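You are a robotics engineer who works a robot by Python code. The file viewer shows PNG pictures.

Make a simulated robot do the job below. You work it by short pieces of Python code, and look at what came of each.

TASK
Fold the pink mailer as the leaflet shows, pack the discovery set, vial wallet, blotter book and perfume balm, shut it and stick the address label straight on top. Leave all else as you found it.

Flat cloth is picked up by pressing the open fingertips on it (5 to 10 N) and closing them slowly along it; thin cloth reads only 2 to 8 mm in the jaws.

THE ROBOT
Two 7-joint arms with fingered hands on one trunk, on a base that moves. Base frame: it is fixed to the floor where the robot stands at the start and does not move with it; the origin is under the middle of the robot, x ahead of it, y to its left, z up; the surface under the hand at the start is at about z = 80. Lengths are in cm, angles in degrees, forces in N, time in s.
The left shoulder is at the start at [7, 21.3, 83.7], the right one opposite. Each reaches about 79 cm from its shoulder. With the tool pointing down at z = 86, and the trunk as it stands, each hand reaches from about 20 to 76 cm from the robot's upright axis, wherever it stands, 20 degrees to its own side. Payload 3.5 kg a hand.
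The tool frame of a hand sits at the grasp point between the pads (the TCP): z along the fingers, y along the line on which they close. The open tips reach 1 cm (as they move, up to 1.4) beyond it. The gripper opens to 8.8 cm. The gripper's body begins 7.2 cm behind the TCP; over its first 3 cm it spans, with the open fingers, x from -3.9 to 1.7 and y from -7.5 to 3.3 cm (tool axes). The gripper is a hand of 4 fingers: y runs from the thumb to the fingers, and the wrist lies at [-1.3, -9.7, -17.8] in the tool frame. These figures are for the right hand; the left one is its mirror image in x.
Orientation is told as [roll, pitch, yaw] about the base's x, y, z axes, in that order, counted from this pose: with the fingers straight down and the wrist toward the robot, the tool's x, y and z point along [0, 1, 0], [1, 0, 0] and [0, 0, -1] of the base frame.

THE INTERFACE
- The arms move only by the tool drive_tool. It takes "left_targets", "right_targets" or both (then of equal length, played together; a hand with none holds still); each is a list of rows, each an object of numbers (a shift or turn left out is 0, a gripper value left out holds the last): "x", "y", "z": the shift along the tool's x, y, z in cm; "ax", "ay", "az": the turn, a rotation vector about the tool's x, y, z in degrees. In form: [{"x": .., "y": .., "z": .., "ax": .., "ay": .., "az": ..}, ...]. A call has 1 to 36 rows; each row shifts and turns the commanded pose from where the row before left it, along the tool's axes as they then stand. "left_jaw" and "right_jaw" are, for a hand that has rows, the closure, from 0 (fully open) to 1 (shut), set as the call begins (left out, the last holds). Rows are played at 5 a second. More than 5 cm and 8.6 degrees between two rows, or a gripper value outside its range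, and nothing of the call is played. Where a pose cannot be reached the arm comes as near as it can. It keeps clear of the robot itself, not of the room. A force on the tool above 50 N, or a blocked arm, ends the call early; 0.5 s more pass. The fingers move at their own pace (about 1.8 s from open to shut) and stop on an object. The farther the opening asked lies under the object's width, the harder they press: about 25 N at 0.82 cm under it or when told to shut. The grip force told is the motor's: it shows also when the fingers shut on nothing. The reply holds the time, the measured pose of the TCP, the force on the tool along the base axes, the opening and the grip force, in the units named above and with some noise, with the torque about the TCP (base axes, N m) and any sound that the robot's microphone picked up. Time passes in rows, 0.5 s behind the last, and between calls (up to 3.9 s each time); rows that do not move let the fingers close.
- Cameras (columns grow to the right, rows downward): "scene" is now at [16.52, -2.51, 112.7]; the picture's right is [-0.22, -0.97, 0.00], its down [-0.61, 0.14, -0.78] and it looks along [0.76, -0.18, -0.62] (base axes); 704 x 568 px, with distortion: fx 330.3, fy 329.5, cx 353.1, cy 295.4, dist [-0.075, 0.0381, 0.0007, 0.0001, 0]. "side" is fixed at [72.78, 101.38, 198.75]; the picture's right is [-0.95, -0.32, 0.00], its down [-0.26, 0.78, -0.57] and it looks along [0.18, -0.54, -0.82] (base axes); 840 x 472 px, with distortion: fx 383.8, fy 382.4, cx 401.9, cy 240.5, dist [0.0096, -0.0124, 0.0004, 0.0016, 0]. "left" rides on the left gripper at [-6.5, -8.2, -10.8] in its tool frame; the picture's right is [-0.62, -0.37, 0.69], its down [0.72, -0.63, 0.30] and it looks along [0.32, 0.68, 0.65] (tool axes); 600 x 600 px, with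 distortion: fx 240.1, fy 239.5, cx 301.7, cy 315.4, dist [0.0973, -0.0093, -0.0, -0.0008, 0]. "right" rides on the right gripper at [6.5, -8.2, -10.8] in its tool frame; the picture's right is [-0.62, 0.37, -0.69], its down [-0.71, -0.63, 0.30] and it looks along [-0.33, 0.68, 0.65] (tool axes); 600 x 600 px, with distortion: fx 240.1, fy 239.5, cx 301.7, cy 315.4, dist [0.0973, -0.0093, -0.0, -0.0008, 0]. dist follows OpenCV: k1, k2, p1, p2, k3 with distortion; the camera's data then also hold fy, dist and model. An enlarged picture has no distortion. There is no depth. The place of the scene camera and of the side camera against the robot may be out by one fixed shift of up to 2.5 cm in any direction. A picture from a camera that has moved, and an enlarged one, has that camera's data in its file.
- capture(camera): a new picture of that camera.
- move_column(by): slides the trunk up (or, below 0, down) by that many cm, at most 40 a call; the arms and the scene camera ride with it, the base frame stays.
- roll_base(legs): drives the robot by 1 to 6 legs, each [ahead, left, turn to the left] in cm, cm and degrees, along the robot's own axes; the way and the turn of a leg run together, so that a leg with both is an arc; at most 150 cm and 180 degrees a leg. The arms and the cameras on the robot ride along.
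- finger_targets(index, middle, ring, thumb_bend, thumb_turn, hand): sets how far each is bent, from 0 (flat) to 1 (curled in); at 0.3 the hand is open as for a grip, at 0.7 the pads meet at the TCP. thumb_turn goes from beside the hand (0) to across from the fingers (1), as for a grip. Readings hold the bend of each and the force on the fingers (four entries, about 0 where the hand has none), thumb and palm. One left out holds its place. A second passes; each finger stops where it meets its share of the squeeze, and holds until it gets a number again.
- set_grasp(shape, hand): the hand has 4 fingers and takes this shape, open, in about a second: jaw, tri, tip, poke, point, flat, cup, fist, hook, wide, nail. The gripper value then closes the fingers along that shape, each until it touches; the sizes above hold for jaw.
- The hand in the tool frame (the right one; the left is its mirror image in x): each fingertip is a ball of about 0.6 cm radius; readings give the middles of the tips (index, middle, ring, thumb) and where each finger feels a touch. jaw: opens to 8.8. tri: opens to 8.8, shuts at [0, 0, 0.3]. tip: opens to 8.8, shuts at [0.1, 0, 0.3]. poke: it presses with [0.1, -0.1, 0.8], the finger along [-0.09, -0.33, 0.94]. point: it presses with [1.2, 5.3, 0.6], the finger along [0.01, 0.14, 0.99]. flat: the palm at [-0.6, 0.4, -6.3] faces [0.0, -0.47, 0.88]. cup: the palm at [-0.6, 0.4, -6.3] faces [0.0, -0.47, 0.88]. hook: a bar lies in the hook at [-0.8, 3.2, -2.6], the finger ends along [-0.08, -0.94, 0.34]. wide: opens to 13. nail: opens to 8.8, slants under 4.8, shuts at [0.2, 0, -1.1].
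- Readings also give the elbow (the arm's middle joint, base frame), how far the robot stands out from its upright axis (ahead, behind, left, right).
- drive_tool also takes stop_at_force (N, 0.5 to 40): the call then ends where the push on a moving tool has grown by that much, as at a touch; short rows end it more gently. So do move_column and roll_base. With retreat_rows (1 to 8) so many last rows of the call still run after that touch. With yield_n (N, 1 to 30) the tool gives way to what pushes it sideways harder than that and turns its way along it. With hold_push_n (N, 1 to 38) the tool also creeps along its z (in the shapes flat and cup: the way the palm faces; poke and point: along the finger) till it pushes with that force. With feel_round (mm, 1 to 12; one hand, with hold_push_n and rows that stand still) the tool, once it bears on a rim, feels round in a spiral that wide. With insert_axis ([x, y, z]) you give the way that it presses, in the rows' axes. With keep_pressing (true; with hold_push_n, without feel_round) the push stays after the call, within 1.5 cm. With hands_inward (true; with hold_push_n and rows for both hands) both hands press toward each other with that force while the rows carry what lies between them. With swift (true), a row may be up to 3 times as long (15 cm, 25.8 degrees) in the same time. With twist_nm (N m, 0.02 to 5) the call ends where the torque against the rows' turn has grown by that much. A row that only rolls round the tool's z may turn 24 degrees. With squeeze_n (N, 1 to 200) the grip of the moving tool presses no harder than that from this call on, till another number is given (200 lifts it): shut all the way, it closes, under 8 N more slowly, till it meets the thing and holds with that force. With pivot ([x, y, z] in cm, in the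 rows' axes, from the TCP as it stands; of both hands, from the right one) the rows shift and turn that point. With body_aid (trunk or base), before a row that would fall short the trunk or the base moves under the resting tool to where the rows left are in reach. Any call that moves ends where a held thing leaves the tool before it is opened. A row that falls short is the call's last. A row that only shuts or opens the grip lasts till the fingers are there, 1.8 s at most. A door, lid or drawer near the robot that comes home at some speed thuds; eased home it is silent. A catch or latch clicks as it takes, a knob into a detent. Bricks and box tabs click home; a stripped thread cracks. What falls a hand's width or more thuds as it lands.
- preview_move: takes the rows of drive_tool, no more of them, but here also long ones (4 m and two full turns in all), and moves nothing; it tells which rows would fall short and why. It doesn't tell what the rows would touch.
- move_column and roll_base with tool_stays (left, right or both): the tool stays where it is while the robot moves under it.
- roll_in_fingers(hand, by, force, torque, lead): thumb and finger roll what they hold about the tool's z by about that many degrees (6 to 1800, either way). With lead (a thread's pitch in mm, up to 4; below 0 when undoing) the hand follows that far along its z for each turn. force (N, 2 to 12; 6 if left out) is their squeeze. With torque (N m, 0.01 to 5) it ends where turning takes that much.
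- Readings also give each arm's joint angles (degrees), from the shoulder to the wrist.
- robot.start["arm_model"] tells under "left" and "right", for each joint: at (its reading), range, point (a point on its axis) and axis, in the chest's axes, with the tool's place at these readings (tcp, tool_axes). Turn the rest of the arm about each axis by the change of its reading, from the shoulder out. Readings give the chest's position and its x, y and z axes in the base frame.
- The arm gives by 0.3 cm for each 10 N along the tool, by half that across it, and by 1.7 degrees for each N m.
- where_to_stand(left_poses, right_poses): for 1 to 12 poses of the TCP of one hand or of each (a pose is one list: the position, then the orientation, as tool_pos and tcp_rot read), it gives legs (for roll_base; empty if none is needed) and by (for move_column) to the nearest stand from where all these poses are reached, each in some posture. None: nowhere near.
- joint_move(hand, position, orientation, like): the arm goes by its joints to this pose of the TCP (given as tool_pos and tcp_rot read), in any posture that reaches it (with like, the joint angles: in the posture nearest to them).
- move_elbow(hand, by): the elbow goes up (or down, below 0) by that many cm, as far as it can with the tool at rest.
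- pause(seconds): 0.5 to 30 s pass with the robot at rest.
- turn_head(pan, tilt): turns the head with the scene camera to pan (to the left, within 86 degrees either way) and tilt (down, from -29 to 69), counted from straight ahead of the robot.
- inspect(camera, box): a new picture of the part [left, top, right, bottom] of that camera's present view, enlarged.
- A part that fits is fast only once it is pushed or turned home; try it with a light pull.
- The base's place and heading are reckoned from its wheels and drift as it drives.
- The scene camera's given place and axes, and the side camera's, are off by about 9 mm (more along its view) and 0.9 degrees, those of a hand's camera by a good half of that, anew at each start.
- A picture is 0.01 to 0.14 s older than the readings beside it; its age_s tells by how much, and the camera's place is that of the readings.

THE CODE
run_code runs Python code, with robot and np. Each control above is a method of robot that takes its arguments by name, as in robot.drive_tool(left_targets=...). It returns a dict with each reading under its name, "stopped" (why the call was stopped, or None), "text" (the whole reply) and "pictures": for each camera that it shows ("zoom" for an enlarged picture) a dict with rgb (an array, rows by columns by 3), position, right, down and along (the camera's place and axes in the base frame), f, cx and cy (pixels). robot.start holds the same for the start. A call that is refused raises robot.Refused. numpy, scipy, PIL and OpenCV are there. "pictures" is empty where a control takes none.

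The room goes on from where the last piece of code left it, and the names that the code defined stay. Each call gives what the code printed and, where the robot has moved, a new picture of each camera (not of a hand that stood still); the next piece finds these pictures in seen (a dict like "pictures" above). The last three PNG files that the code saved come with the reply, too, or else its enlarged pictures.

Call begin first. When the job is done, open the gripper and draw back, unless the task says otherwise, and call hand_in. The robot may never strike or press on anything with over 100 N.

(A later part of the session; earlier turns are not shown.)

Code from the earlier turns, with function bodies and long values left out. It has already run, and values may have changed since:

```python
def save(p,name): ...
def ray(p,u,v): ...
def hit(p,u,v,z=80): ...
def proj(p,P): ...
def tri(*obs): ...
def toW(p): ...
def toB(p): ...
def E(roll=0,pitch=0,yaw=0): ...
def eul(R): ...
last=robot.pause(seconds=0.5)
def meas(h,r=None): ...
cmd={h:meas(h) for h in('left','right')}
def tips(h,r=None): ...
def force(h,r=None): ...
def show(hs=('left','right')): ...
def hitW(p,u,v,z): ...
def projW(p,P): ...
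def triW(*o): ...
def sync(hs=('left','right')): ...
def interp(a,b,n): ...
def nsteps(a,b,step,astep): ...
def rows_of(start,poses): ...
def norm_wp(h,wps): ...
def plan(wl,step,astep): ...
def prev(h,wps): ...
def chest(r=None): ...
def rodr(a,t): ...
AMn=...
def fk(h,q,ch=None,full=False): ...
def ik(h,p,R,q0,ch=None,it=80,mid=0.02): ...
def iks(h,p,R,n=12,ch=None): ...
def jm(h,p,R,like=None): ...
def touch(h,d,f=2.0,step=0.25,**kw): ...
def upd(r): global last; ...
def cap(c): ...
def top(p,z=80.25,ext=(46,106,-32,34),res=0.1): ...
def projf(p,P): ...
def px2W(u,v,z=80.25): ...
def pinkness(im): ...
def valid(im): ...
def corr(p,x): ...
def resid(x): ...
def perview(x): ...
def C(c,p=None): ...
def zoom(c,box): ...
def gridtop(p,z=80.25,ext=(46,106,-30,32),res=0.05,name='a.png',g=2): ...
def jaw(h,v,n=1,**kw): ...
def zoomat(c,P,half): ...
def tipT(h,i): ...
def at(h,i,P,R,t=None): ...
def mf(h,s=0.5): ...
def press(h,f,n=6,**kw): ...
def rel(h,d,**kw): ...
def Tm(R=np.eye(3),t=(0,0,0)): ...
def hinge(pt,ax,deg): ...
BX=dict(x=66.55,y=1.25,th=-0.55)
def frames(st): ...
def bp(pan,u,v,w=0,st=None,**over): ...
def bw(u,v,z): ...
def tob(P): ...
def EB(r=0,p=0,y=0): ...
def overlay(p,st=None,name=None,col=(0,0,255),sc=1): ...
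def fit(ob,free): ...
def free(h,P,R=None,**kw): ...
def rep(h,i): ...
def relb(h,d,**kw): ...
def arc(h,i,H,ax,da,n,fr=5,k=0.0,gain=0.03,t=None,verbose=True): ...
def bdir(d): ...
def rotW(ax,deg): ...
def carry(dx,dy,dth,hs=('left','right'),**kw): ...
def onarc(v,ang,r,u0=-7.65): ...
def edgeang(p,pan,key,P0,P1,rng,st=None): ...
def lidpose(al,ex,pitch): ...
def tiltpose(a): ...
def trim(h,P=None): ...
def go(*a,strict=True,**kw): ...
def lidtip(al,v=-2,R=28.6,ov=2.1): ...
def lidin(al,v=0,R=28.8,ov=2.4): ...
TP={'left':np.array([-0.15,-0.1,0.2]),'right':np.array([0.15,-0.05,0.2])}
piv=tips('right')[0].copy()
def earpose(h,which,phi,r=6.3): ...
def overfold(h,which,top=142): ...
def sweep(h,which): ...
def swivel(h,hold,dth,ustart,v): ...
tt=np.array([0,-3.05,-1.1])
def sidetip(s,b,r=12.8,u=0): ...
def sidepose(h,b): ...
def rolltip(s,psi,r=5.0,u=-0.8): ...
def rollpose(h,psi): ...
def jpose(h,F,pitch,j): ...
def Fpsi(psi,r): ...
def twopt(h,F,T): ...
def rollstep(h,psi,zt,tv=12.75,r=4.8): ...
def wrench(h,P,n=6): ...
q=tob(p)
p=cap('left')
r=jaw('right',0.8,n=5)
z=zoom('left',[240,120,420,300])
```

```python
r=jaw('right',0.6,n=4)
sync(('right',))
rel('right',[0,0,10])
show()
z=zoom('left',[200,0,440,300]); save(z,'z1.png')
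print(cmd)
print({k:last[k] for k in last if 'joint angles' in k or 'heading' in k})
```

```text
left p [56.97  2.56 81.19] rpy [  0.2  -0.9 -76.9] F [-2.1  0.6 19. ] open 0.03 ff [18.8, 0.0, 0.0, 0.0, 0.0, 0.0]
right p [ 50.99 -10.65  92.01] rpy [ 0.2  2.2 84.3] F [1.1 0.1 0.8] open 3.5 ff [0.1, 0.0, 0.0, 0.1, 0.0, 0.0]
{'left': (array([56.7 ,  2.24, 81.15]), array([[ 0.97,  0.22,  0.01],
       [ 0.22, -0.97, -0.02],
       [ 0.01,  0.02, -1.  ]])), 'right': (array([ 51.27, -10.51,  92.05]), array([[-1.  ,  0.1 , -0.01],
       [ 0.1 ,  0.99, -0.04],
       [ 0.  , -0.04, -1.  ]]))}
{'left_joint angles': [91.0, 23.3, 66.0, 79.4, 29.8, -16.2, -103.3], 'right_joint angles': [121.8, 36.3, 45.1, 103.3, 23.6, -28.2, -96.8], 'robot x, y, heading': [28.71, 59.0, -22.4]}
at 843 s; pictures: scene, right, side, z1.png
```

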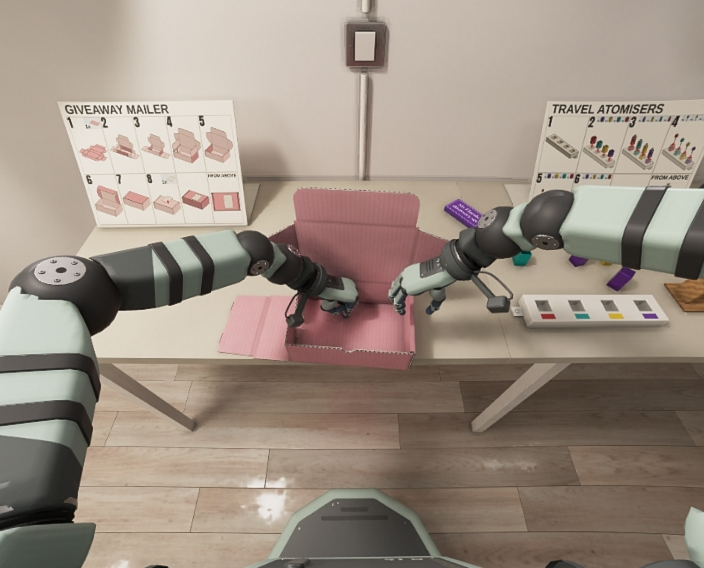

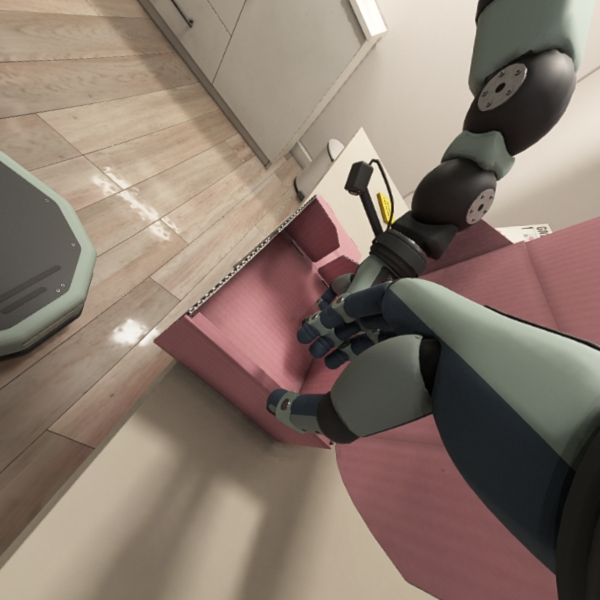

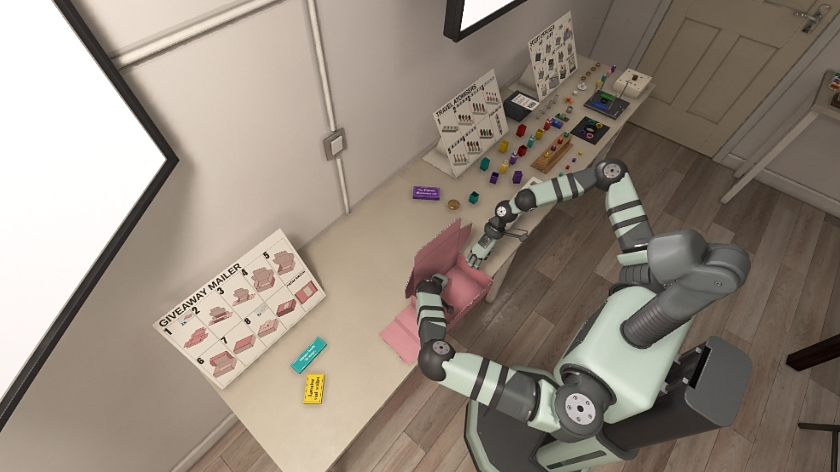

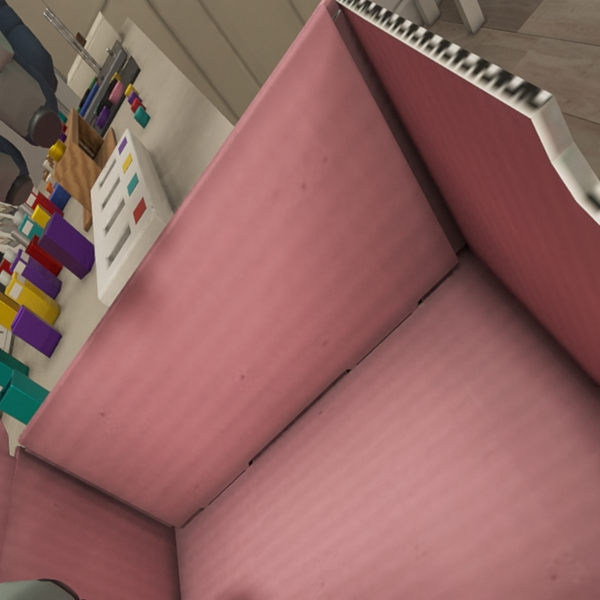

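```python
sync('left')
relb('left',[0,0,0.6],step=0.3)
sync('left')
relb('left',[-2.5,0,2],step=1); show(('left',))
go(left=[(bw(-1,3,93),EB(0,0,-78)),(bw(-5,14,99),EB(0,0,-70))],step=2.5)
show()
p=cap('scene'); 
overlay(C('scene',p),name='a.png',sc=2)
pl=cap('left'); overlay(C('left',pl),name='b.png',sc=1.5)
pr=cap('right'); overlay(C('right',pr),name='c.png',sc=1.5)
```

```text
off left [-0.15  0.23 -0.51] 0.4
  off left [-0.25 -0.3  -0.57] 0.6
left p [54.08  2.72 82.71] rpy [  0.3   0.1 -76.9] F [ 0.  -0.3  0. ] open 0.03 ff [0.0, 0.0, 0.0, 0.0, 0.1, 0.1]
  off left [-0.13 -0.2  -0.4 ] 0.5
left p [49.45 14.98 98.6 ] rpy [ -0.4   0.2 -75.3] F [-0.2 -0.3  0.6] open 0.03 ff [0.0, 0.0, 0.0, 0.0, 0.1, 0.0]
right p [ 51.19 -10.53  91.81] rpy [ 0.3  2.2 84.4] F [-0.4  0.4  0.5] open 3.5 ff [0.0, 0.1, 0.0, 0.1, 0.0, 0.0]
at 849 s; pictures: scene, left, side, a.png, b.png, c.png
```

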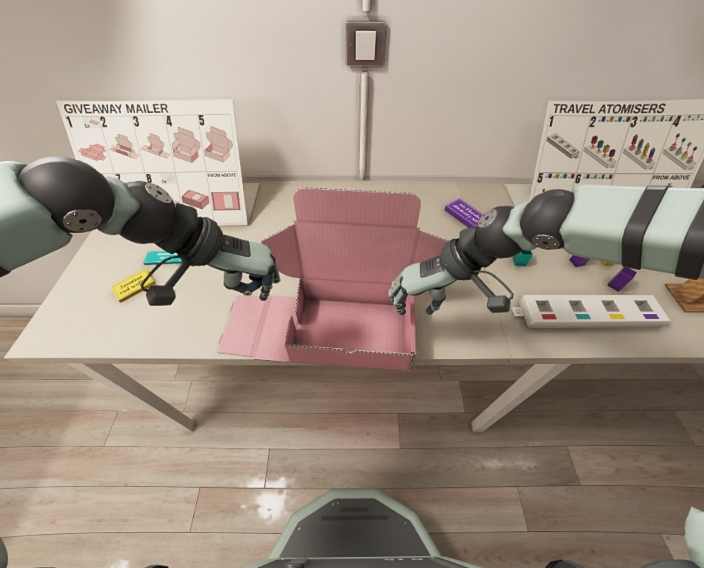

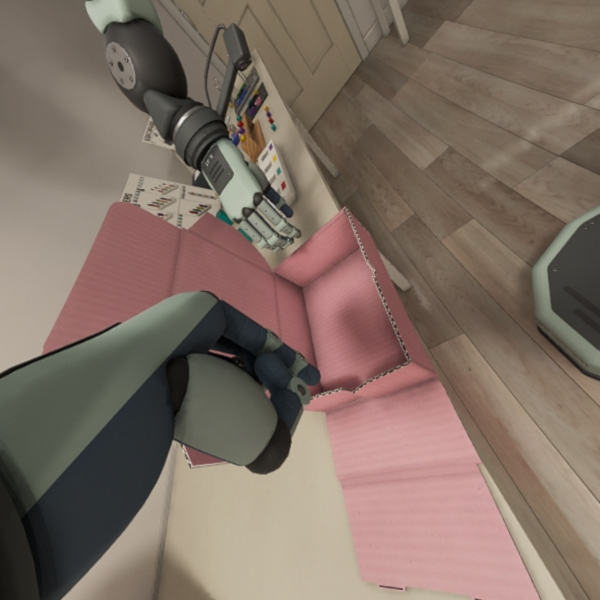

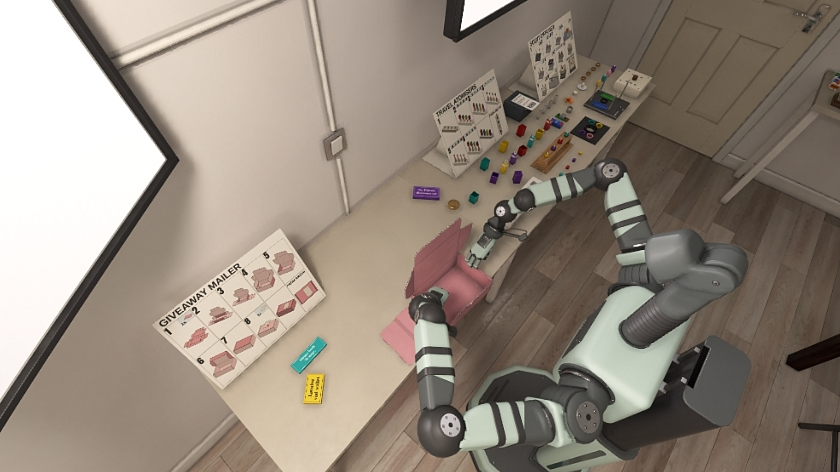

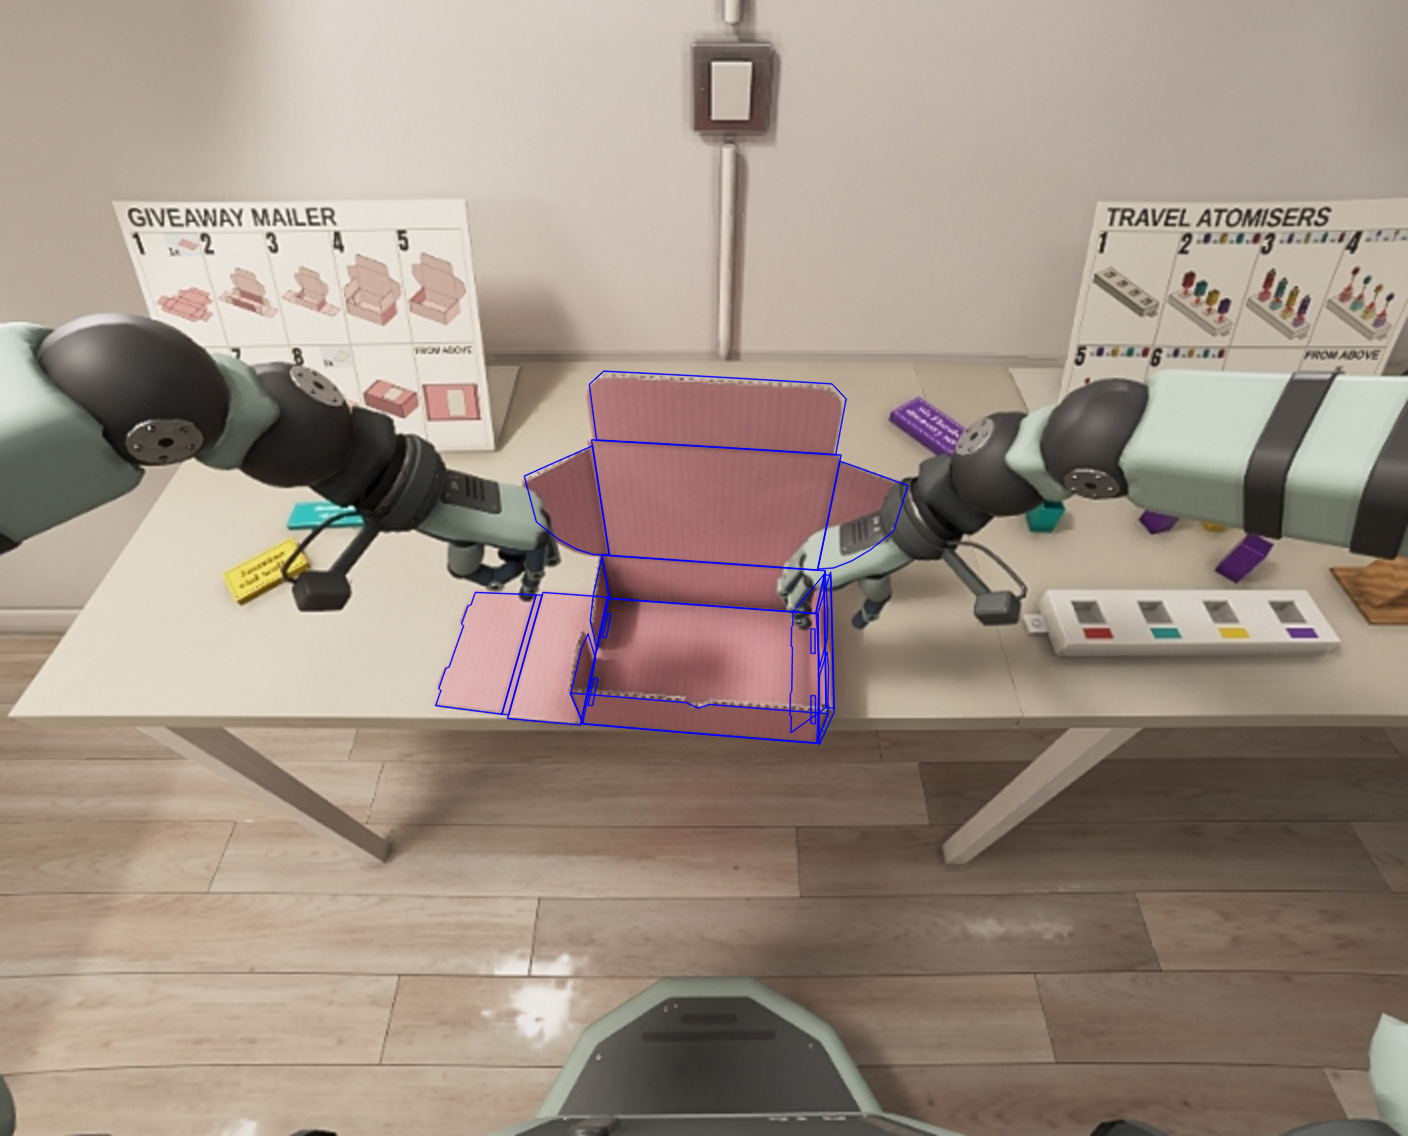

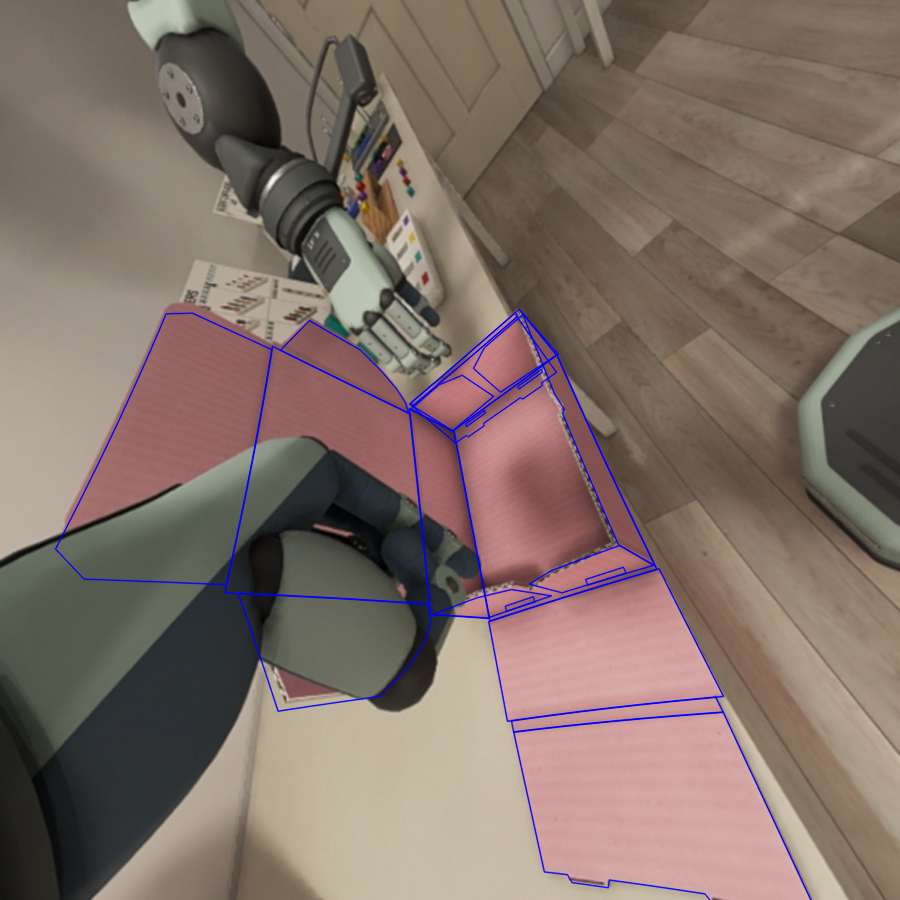

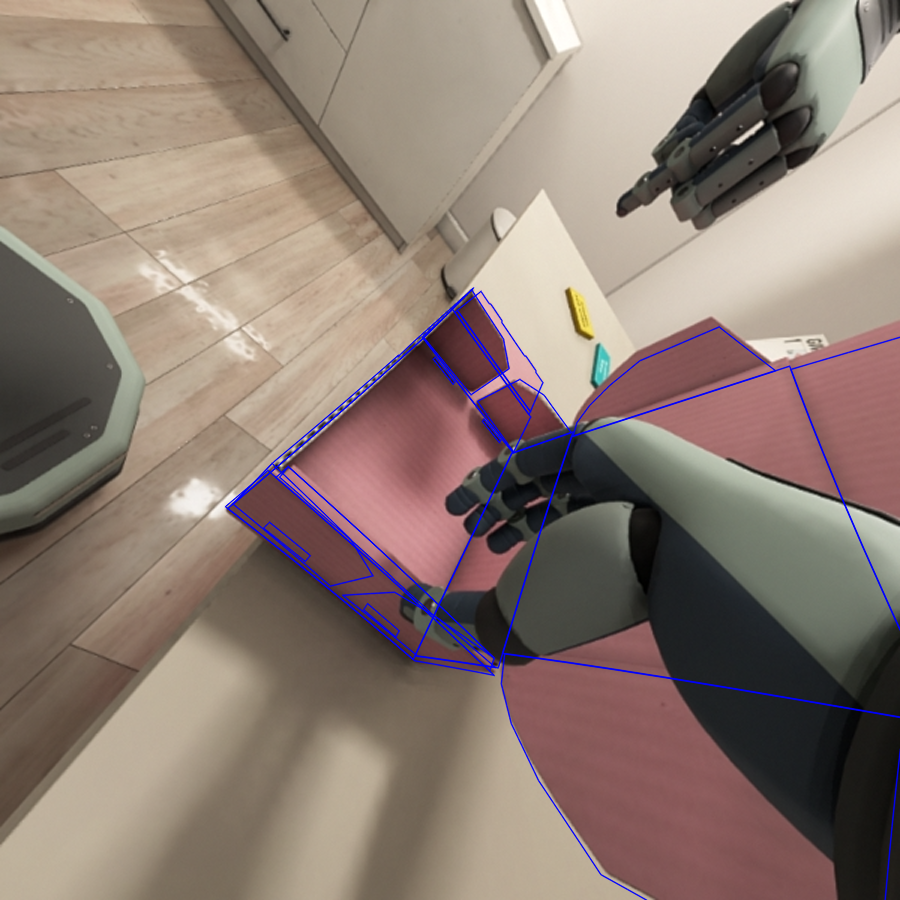

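```python
pc=C('scene',p)
for uv in [(100,717),(460,717),(900,718),(1300,717)]: print(hitW(pc,uv[0]/2,uv[1]/2,80).round(2))
BX.update(sideR=90,brR=90,inR=90)
Rr=EB(0,0,90)
go(right=[(bw(-0.9,-11.5,91),Rr),(bw(-0.9,-11.5,85),Rr)],step=1.5,stop_at_force=4); rep('right',1)
jaw('right',0.8,n=2); r=jaw('right',1.0,n=5,squeeze_n=20); show(('right',)); print([tob(t) for t in tips('right')])
```

```text
[47.34 63.15 80.  ]
[47.42 25.5  80.  ]
[ 47.09 -18.82  80.  ]
[ 46.59 -60.7   80.  ]
F [-0.4  0.1 -0.2] tip [-0.23 -9.45 84.72] ff [0.0, 0.1, 0.0, 0.0, 0.1, 0.0] | other F [0.1 0.3 0.3]
right p [ 50.98 -10.85  85.06] rpy [ 0.2  0.1 84.5] F [-0.2 -0.9  0.3] open 0.41 ff [14.2, 3.5, 0.6, 0.0, 18.5, 0.0]
[array([ -1.5 , -10.84,  84.75]), array([ -0.31, -11.09,  84.79]), array([  1.16, -11.39,  85.05]), array([ -1.35, -12.58,  84.92])]
at 856 s; pictures: scene, right, side
```

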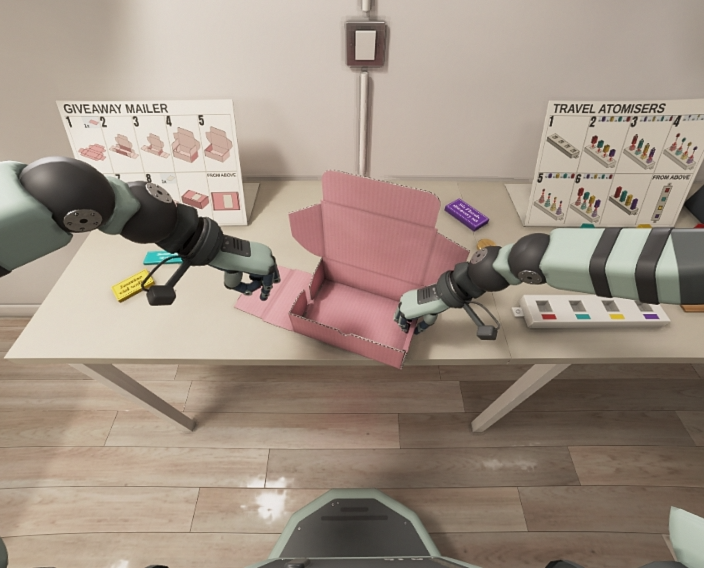

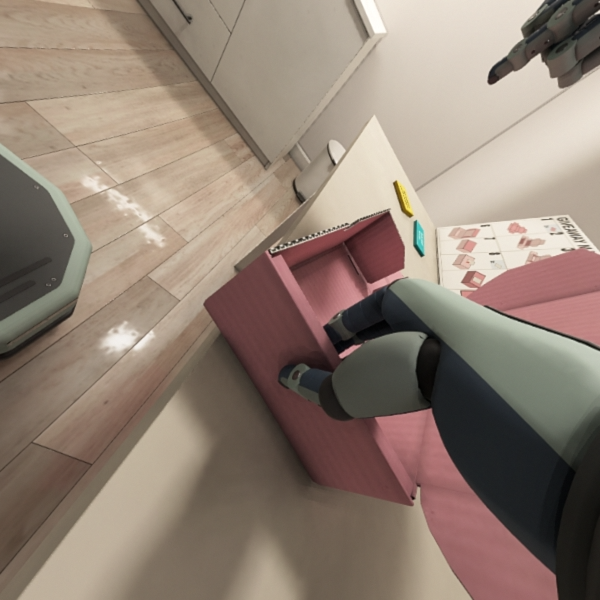

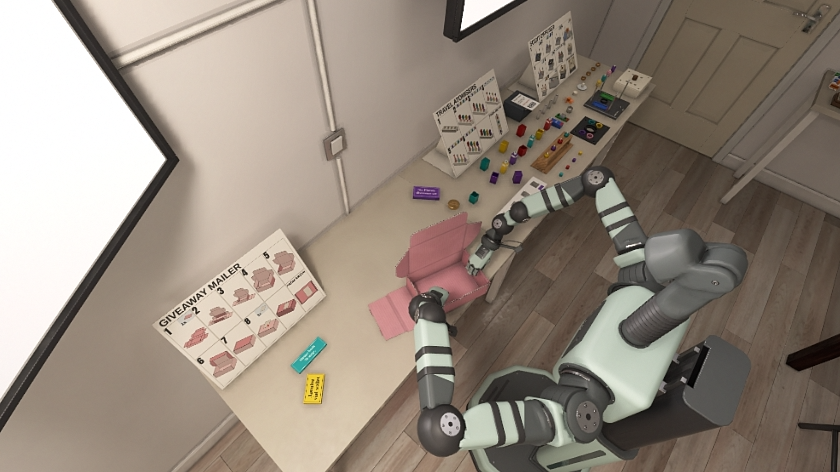

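```python
p=cap('scene'); pc=C('scene',p)
z=zoom('scene',[220,160,480,380]); save(z,'z.png')
print(z['rgb'].shape)
```

```text
(570, 704, 3)
at 856 s; pictures: z.png
```

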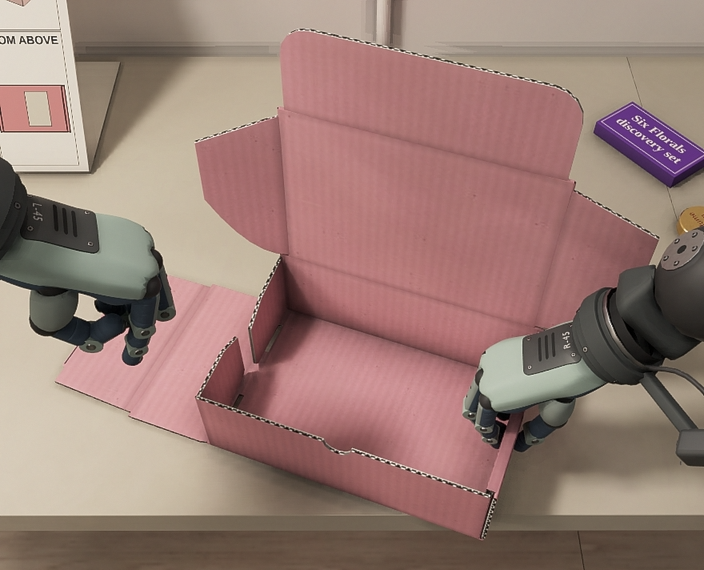

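```python
BX.update(th=-22,x=55)
fit([(z,'inL',-7.12,27,(55,382)),(z,'sideL',-7.8,19.25,(130,417)),(z,'base',-7.65,11.7,(207,442)),(z,'base',-7.7,-11.7,(483,540)),(z,'front',-14.95,11.55,(197,398)),(z,'front',-14.95,-11.55,(492,494)),(z,'back',15,11.55,(281,256))],['x','y','th'])
overlay(z,name='a.png',sc=1.5)
tx,ty,tth=53.4,0.5,5.8
dx,dy,dth=tx-BX['x'],ty-BX['y'],tth-BX['th']; print(dx,dy,dth)
c=bw(0,0,80); Q=rotW([0,0,1],dth); pR=c+[dx,dy,0]+Q@(cmd['right'][0]-c); RR=Q@cmd['right'][1]; print(pR,eul(RR))
iks('right',pR,RR);
```

```text
{'x': 56.51, 'y': -0.6, 'th': -21.11} res [-0.04  0.1  -0.1  -0.04  0.24  0.07 -0.07 -0.18 -0.07  0.07 -0.01  0.3   0.04 -0.39]
-3.1099999999999994 1.1 26.91
[ 53.24 -10.79  85.  ] [  0.     0.   111.51]
  q [ 114.   16.   20.   81.  -13.  -50. -105.] elbow [ 38. -28. 123.] wrist [ 58. -19. 103.] margin 39.0
  q [114.  10.   9.  79. -32. -48. -94.] elbow [ 39. -26. 123.] wrist [ 58. -19. 103.] margin 33.0
at 856 s; pictures: a.png
```

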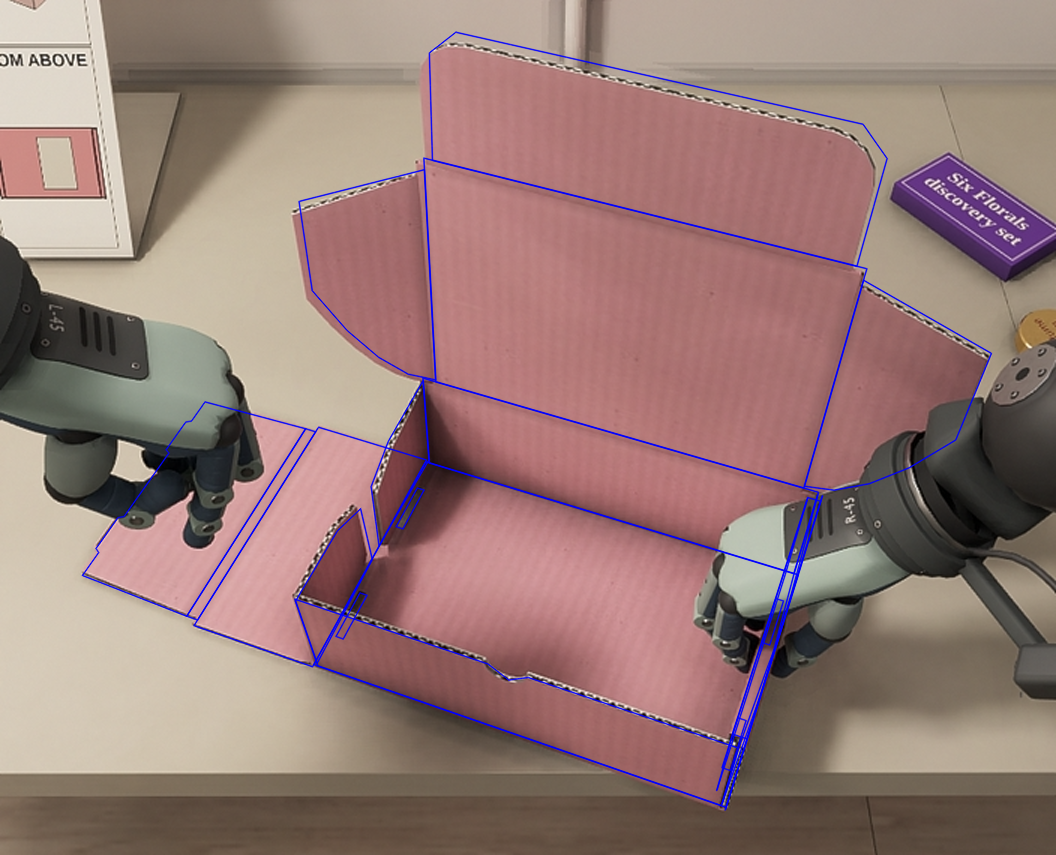

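```python
rel('left',[-4,6,0],step=2.5,quiet=True)
carry(dx,dy,dth,hs=('right',),step=0.6,astep=2)
show(('right',))
z=zoom('scene',[200,160,460,380]); overlay(z,name='a.png',sc=1.5)
```

```text
right p [ 52.96 -10.75  84.98] rpy [  0.   -0.2 111.4] F [ 0.3 -0.4  0.1] open 0.26 ff [14.1, 3.4, 3.7, 0.1, 21.3, 0.1]
at 860 s; pictures: scene, right, left, side, a.png
```

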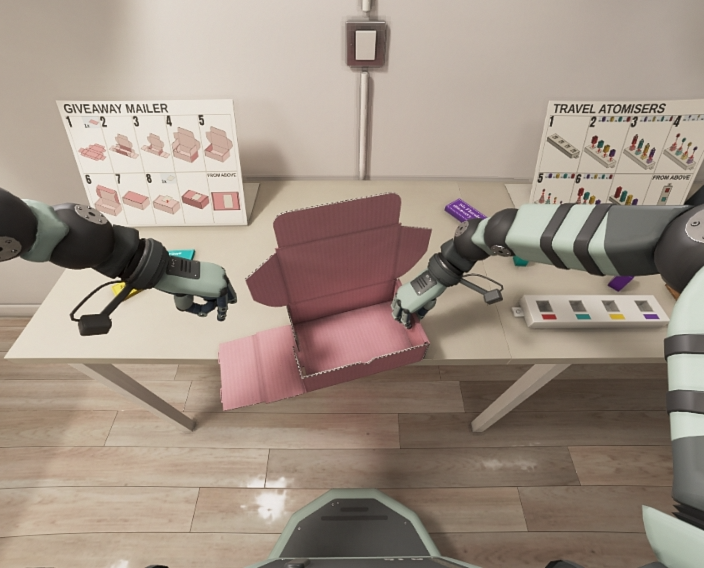

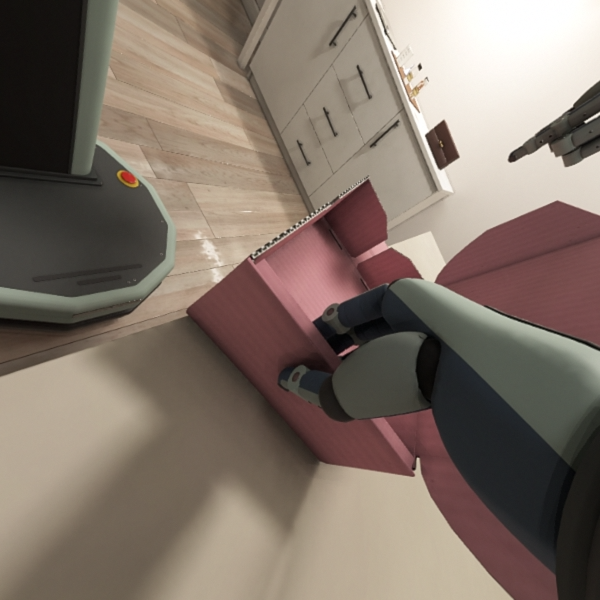

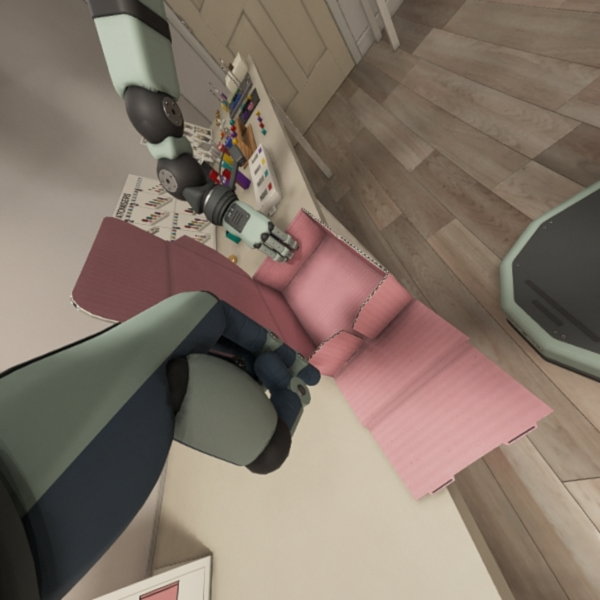

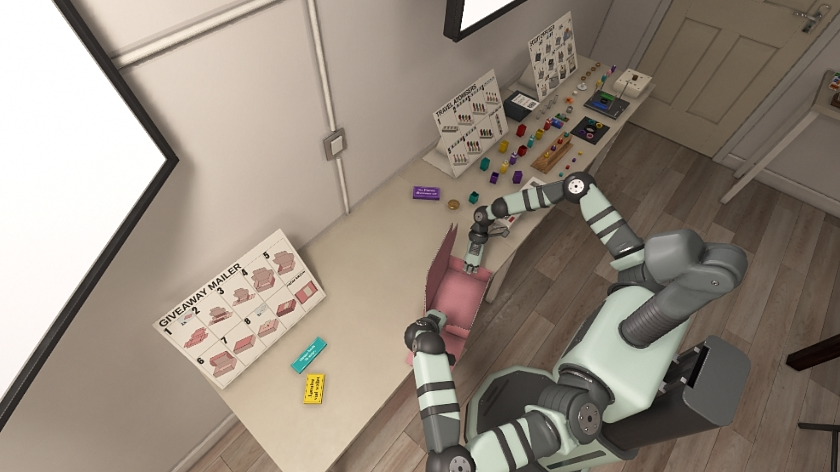

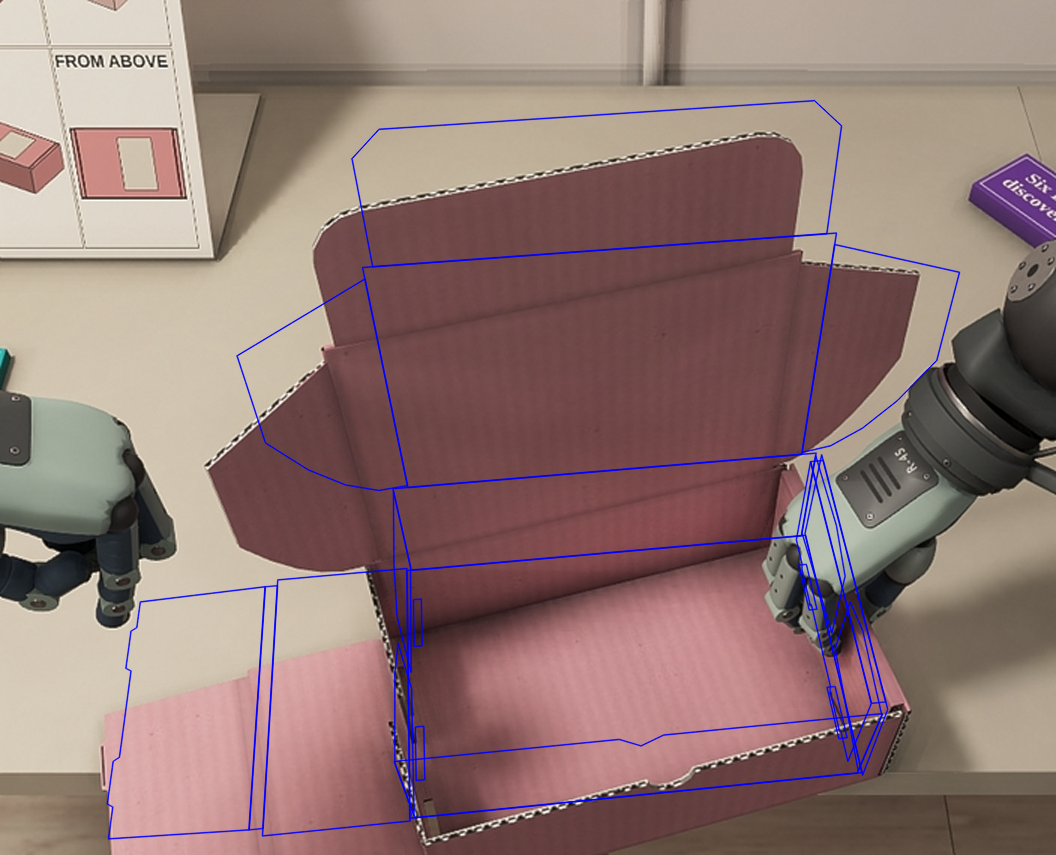

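```python
BX.update(th=15,x=51)
fit([(z,'inL',7.12,27,(105/1.5,715/1.5)),(z,'sideL',7.8,19.25,(248/1.5,668/1.5)),(z,'base',-7.7,-11.7,(885/1.5,772/1.5)),(z,'front',-14.95,11.55,(427/1.5,843/1.5)),(z,'front',-14.95,-11.55,(902/1.5,711/1.5)),(z,'back',15,11.55,(368/1.5,568/1.5))],['x','y','th'])
tx,ty,tth=53.6,0.5,6.5
dx,dy,dth=tx-BX['x'],ty-BX['y'],tth-BX['th']; print(dx,dy,dth)
carry(dx,dy,dth,hs=('right',),step=0.4,astep=1.5)
show(('right',))
z=zoom('scene',[200,170,460,400]); overlay(z,name='a.png',sc=1.5)
```

```text
{'x': 51.09, 'y': 0.38, 'th': 16.16} res [ 0.07  0.11  0.1   0.13 -0.26  0.01  0.03  0.1   0.17  0.08 -0.12 -0.44]
2.509999999999998 0.12 -9.66
right p [ 53.62 -10.95  85.07] rpy [ -0.1  -0.1 102. ] F [0.2 0.6 0.4] open 0.27 ff [11.2, 4.0, 5.7, 0.1, 20.7, 0.0]
at 862 s; pictures: scene, right, side, a.png
```

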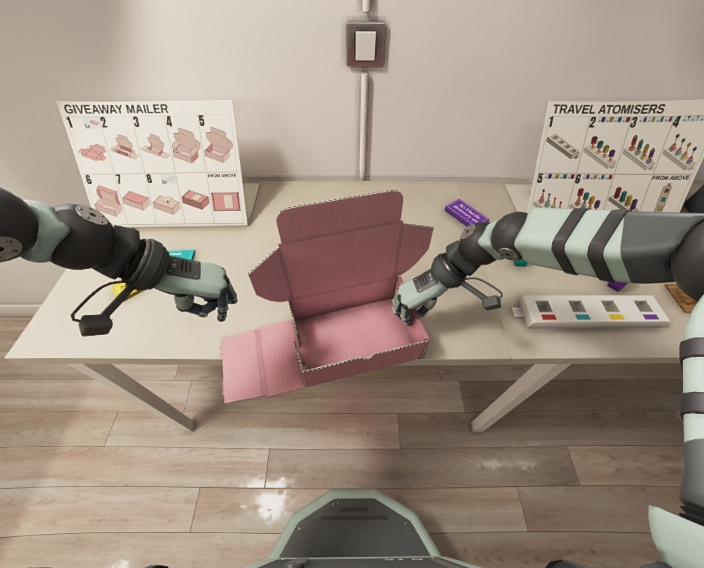

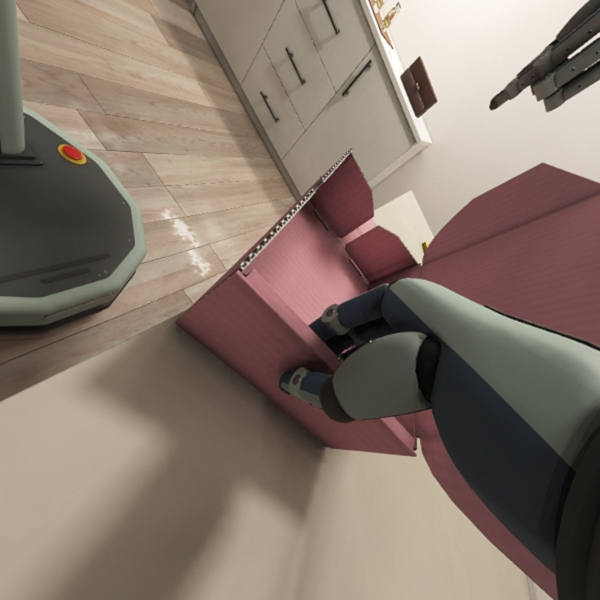

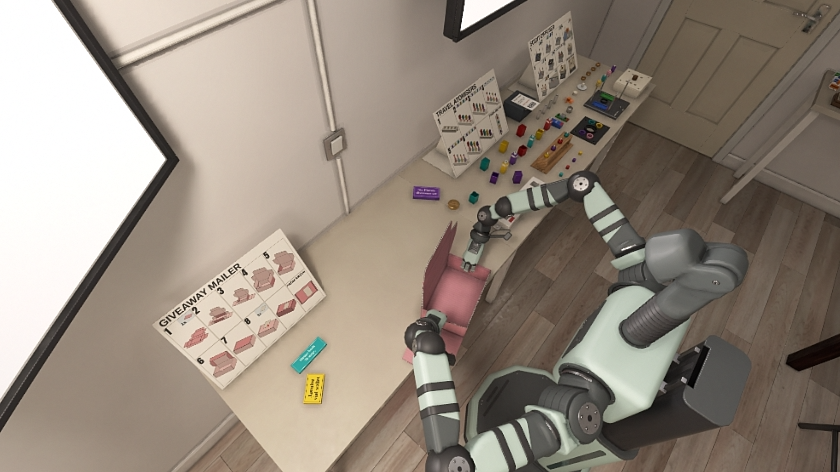

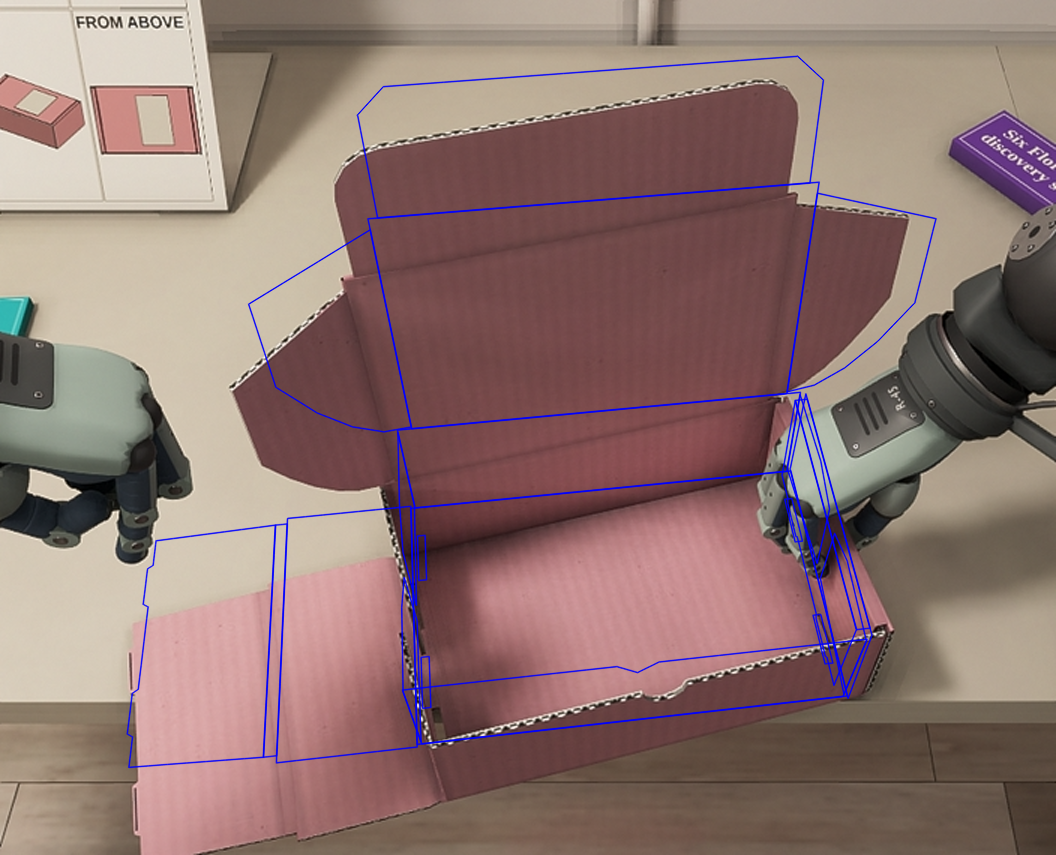

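```python
BX.update(th=14,x=52)
fit([(z,'inL',7.12,27,(134/1.5,623/1.5)),(z,'sideL',7.8,19.25,(270/1.5,580/1.5)),(z,'sideL',-7.8,19.25,(297/1.5,840/1.5)),(z,'base',-7.7,-11.7,(866/1.5,695/1.5)),(z,'base',-7.7,11.7,(442/1.5,801/1.5)),(z,'front',-14.95,11.55,(432/1.5,744/1.5)),(z,'front',-14.95,-11.55,(886/1.5,632/1.5)),(z,'back',15,11.55,(383/1.5,487/1.5))],['x','y','th'])
B0=dict(BX)
def marg(h,w):
    q0=np.array(last[h+'_joint angles']); q,e,pts=ik(h,np.array(w[0],float),w[1],q0,None)
    rg=AMn[h]['rg']; return 'e %.2f'%e, 'margin %.0f'%np.min(np.minimum(q-rg[:,0],rg[:,1]-q)), 'd %.1f'%np.linalg.norm(pts[5]-pts[1]), q.round(0)
for st in (dict(x=55.6,y=0.5,th=13),dict(x=53.6,y=0.5,th=6.5)):
    BX.update(st); print(st, bw(-7.4,22.3,80))
    for nm,w in [('hook',at('left',3,bw(-6.5,22.3,78.9),EB(0,-25,-40),tt)),('hook70',at('left',3,bw(-6.5,16.5,90),EB(0,-25,-40),tt)),('s24',sidepose('left',24)),('s95',sidepose('left',95)),('r116',rollpose('left',116)),('j',jpose('left',(15,96),-30,0)),('pin',(bw(-0.9,11.45,82),EB(0,2,-90)))]:
        print('  ',nm,*marg('left',w))
    print('  hold',*marg('right',(bw(2.5,-2,81.2),EB(0,0,72))))
BX.update(B0)
```

```text
{'x': 51.94, 'y': 0.22, 'th': 14.55} res [ 0.   -0.01 -0.01  0.15  0.12 -0.06 -0.13 -0.08  0.14 -0.05 -0.06  0.23  0.08  0.21 -0.14 -0.4 ]
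{'x': 55.6, 'y': 0.5, 'th': 13} [43.37 20.56 80.  ]
   hook e 0.00 margin 20 d 32.5 [  85.   64.   35.  124.  -36.   28. -112.]
   hook70 e 0.00 margin 6 d 26.5 [ 99.  65.  52. 138.  -3.  44. -90.]
   s24 e 0.00 margin 53 d 45.3 [ 116.   62.   18.   91.   -9.  -45. -112.]
   s95 e 0.00 margin 40 d 40.5 [ 114.   57.   48.  104.   15.  -28. -103.]
   r116 e 0.00 margin 46 d 42.5 [117.  30.  43.  98.  26. -21. -90.]
   j e 0.00 margin 41 d 41.1 [ 112.   67.   46.  103.    4.  -41. -107.]
   pin e 0.00 margin 46 d 43.0 [109.  31.  38.  98.  12. -17. -95.]
  hold e 0.00 margin 33 d 51.4 [102.  10.  36.  71.   1. -31. -87.]
{'x': 53.6, 'y': 0.5, 'th': 6.5} [43.72 21.82 80.  ]
   hook e 0.00 margin 23 d 33.9 [  89.   66.   33.  121.  -30.   18. -110.]
   hook70 e 0.00 margin 8 d 27.2 [ 99.  70.  53. 136.  -0.  32. -94.]
   s24 e 0.00 margin 53 d 48.1 [ 111.   52.   11.   80.  -31.  -52. -100.]
   s95 e 0.00 margin 43 d 42.0 [ 117.   53.   42.  101.   11.  -36. -106.]
   r116 e 0.00 margin 46 d 42.6 [118.  29.  41.  98.  24. -25. -95.]
   j e 0.00 margin 47 d 43.3 [ 115.   61.   38.   97.   -5.  -50. -105.]
   pin e 0.00 margin 47 d 43.3 [111.  30.  35.  97.   9. -22. -99.]
  hold e 0.00 margin 38 d 48.3 [103.  15.  41.  82.   7. -20. -86.]
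at 862 s; pictures: none, as the robot has not moved
```

```python
RL=EB(0,-20,-50)
w0=at('left',0,bw(-11,9,90),RL,TP['left']); w1=at('left',0,bw(-10,9,82),RL,TP['left'])
print(marg('left',w0),marg('left',w1))
go(left=[at('left',0,bw(-11,12,97),RL,TP['left']),w0,w1],step=2.5)
piv=cmd['right'][0].copy(); piv[2]=80
dth=-6.5; Q=rotW([0,0,1],dth); sh=np.array([0.8,0,0])
P1=piv+sh+Q@(bw(-8.55,9,82)-piv)
go(left=[at('left',0,P1,RL,TP['left'])],right=[(cmd['right'][0]+sh,rotW([0,0,1],-3)@cmd['right'][1])],step=0.4)
c=piv+sh+Q@(bw(0,0,80)-piv); BX.update(x=c[0],y=c[1],th=BX['th']+dth); show()
z=zoom('scene',[200,170,460,400]); overlay(z,name='a.png',sc=1.5)
```

```text
('e 7.21', 'margin 1', 'd 24.2', array([ 98.,  53.,  55., 143.,   8.,  59., -78.])) ('e 0.00', 'margin 5', 'd 26.0', array([  75.,   49.,   46.,  139.,  -38.,   52., -124.]))
>> left hand out of reach, approached as far as the arm can: row 5 (row 5: joint 4 at its end (1 is at the shoulder); short by 1.9 cm and 6.0 degrees)
Traceback (most recent call last):
  File "code103", line 4, in <module>
    go(left=[at('left',0,bw(-11,12,97),RL,TP['left']),w0,w1],step=2.5)
    ~~^^^^^^^^^^^^^^^^^^^^^^^^^^^^^^^^^^^^^^^^^^^^^^^^^^^^^^^^^^^^^^^^
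  File "code49", line 5, in go
    if strict and ('out of reach' in r['text'] or (r['stopped'] and 'stop_at_force' not in kw)): raise RuntimeError('move fell short')
                                                                                                 ^^^^^^^^^^^^^^^^^^^^^^^^^^^^^^^^^^^^^
RuntimeError: move fell short
at 864 s; pictures: scene, left, side
```

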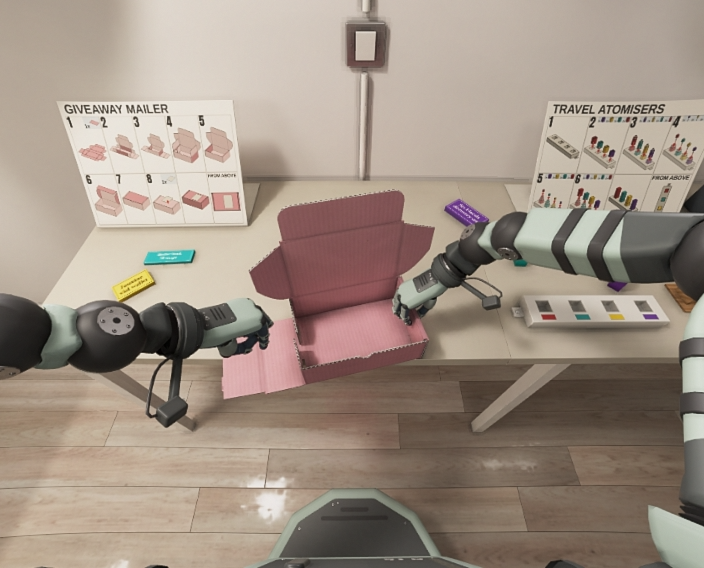

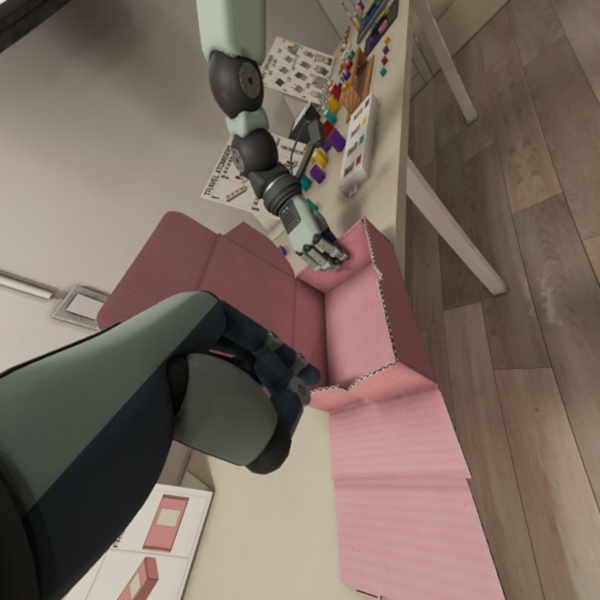

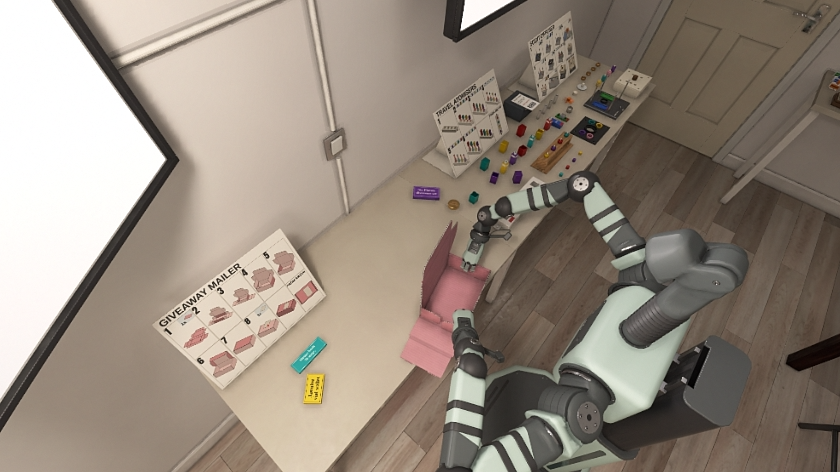

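```python
sync('left')
RL=EB(0,0,-85)
w0=at('left',0,bw(-10,17.5,90),RL,TP['left']); w1=at('left',0,bw(-9.5,17.5,79.9),RL,TP['left'])
print(marg('left',w0),marg('left',w1))
go(left=[w0,w1],step=2.5)
piv=cmd['right'][0].copy(); piv[2]=80
dth=-6.5; Q=rotW([0,0,1],dth); sh=np.array([0.8,0,0])
P1=piv+sh+Q@(bw(-8.4,17.5,79.9)-piv)
go(left=[at('left',0,P1,RL,TP['left'])],right=[(cmd['right'][0]+sh,rotW([0,0,1],-3)@cmd['right'][1])],step=0.4)
c=piv+sh+Q@(bw(0,0,80)-piv); BX.update(x=c[0],y=c[1],th=BX['th']+dth); show()
z=zoom('scene',[200,170,460,400]); overlay(z,name='a.png',sc=1.5)
```

```text
('e 0.00', 'margin 6', 'd 26.3', array([115.,  66.,  60., 138.,  41.,  -1., -90.])) ('e 0.00', 'margin 15', 'd 30.5', array([ 102.,   59.,   46.,  129.,   22.,    8., -105.]))
left p [43.56 16.63 80.05] rpy [  0.3   0.1 -70.4] F [ 1.  -0.2 -0.1] open 0.03 ff [0.0, 0.0, 0.1, 0.1, 0.0, 0.0]
right p [ 54.38 -10.95  84.82] rpy [ 0.   0.  99.2] F [ 0.4 -0.1 -0.3] open 0.36 ff [14.4, 2.6, 2.3, 0.0, 19.6, 0.1]
at 869 s; pictures: scene, right, left, side, a.png
```

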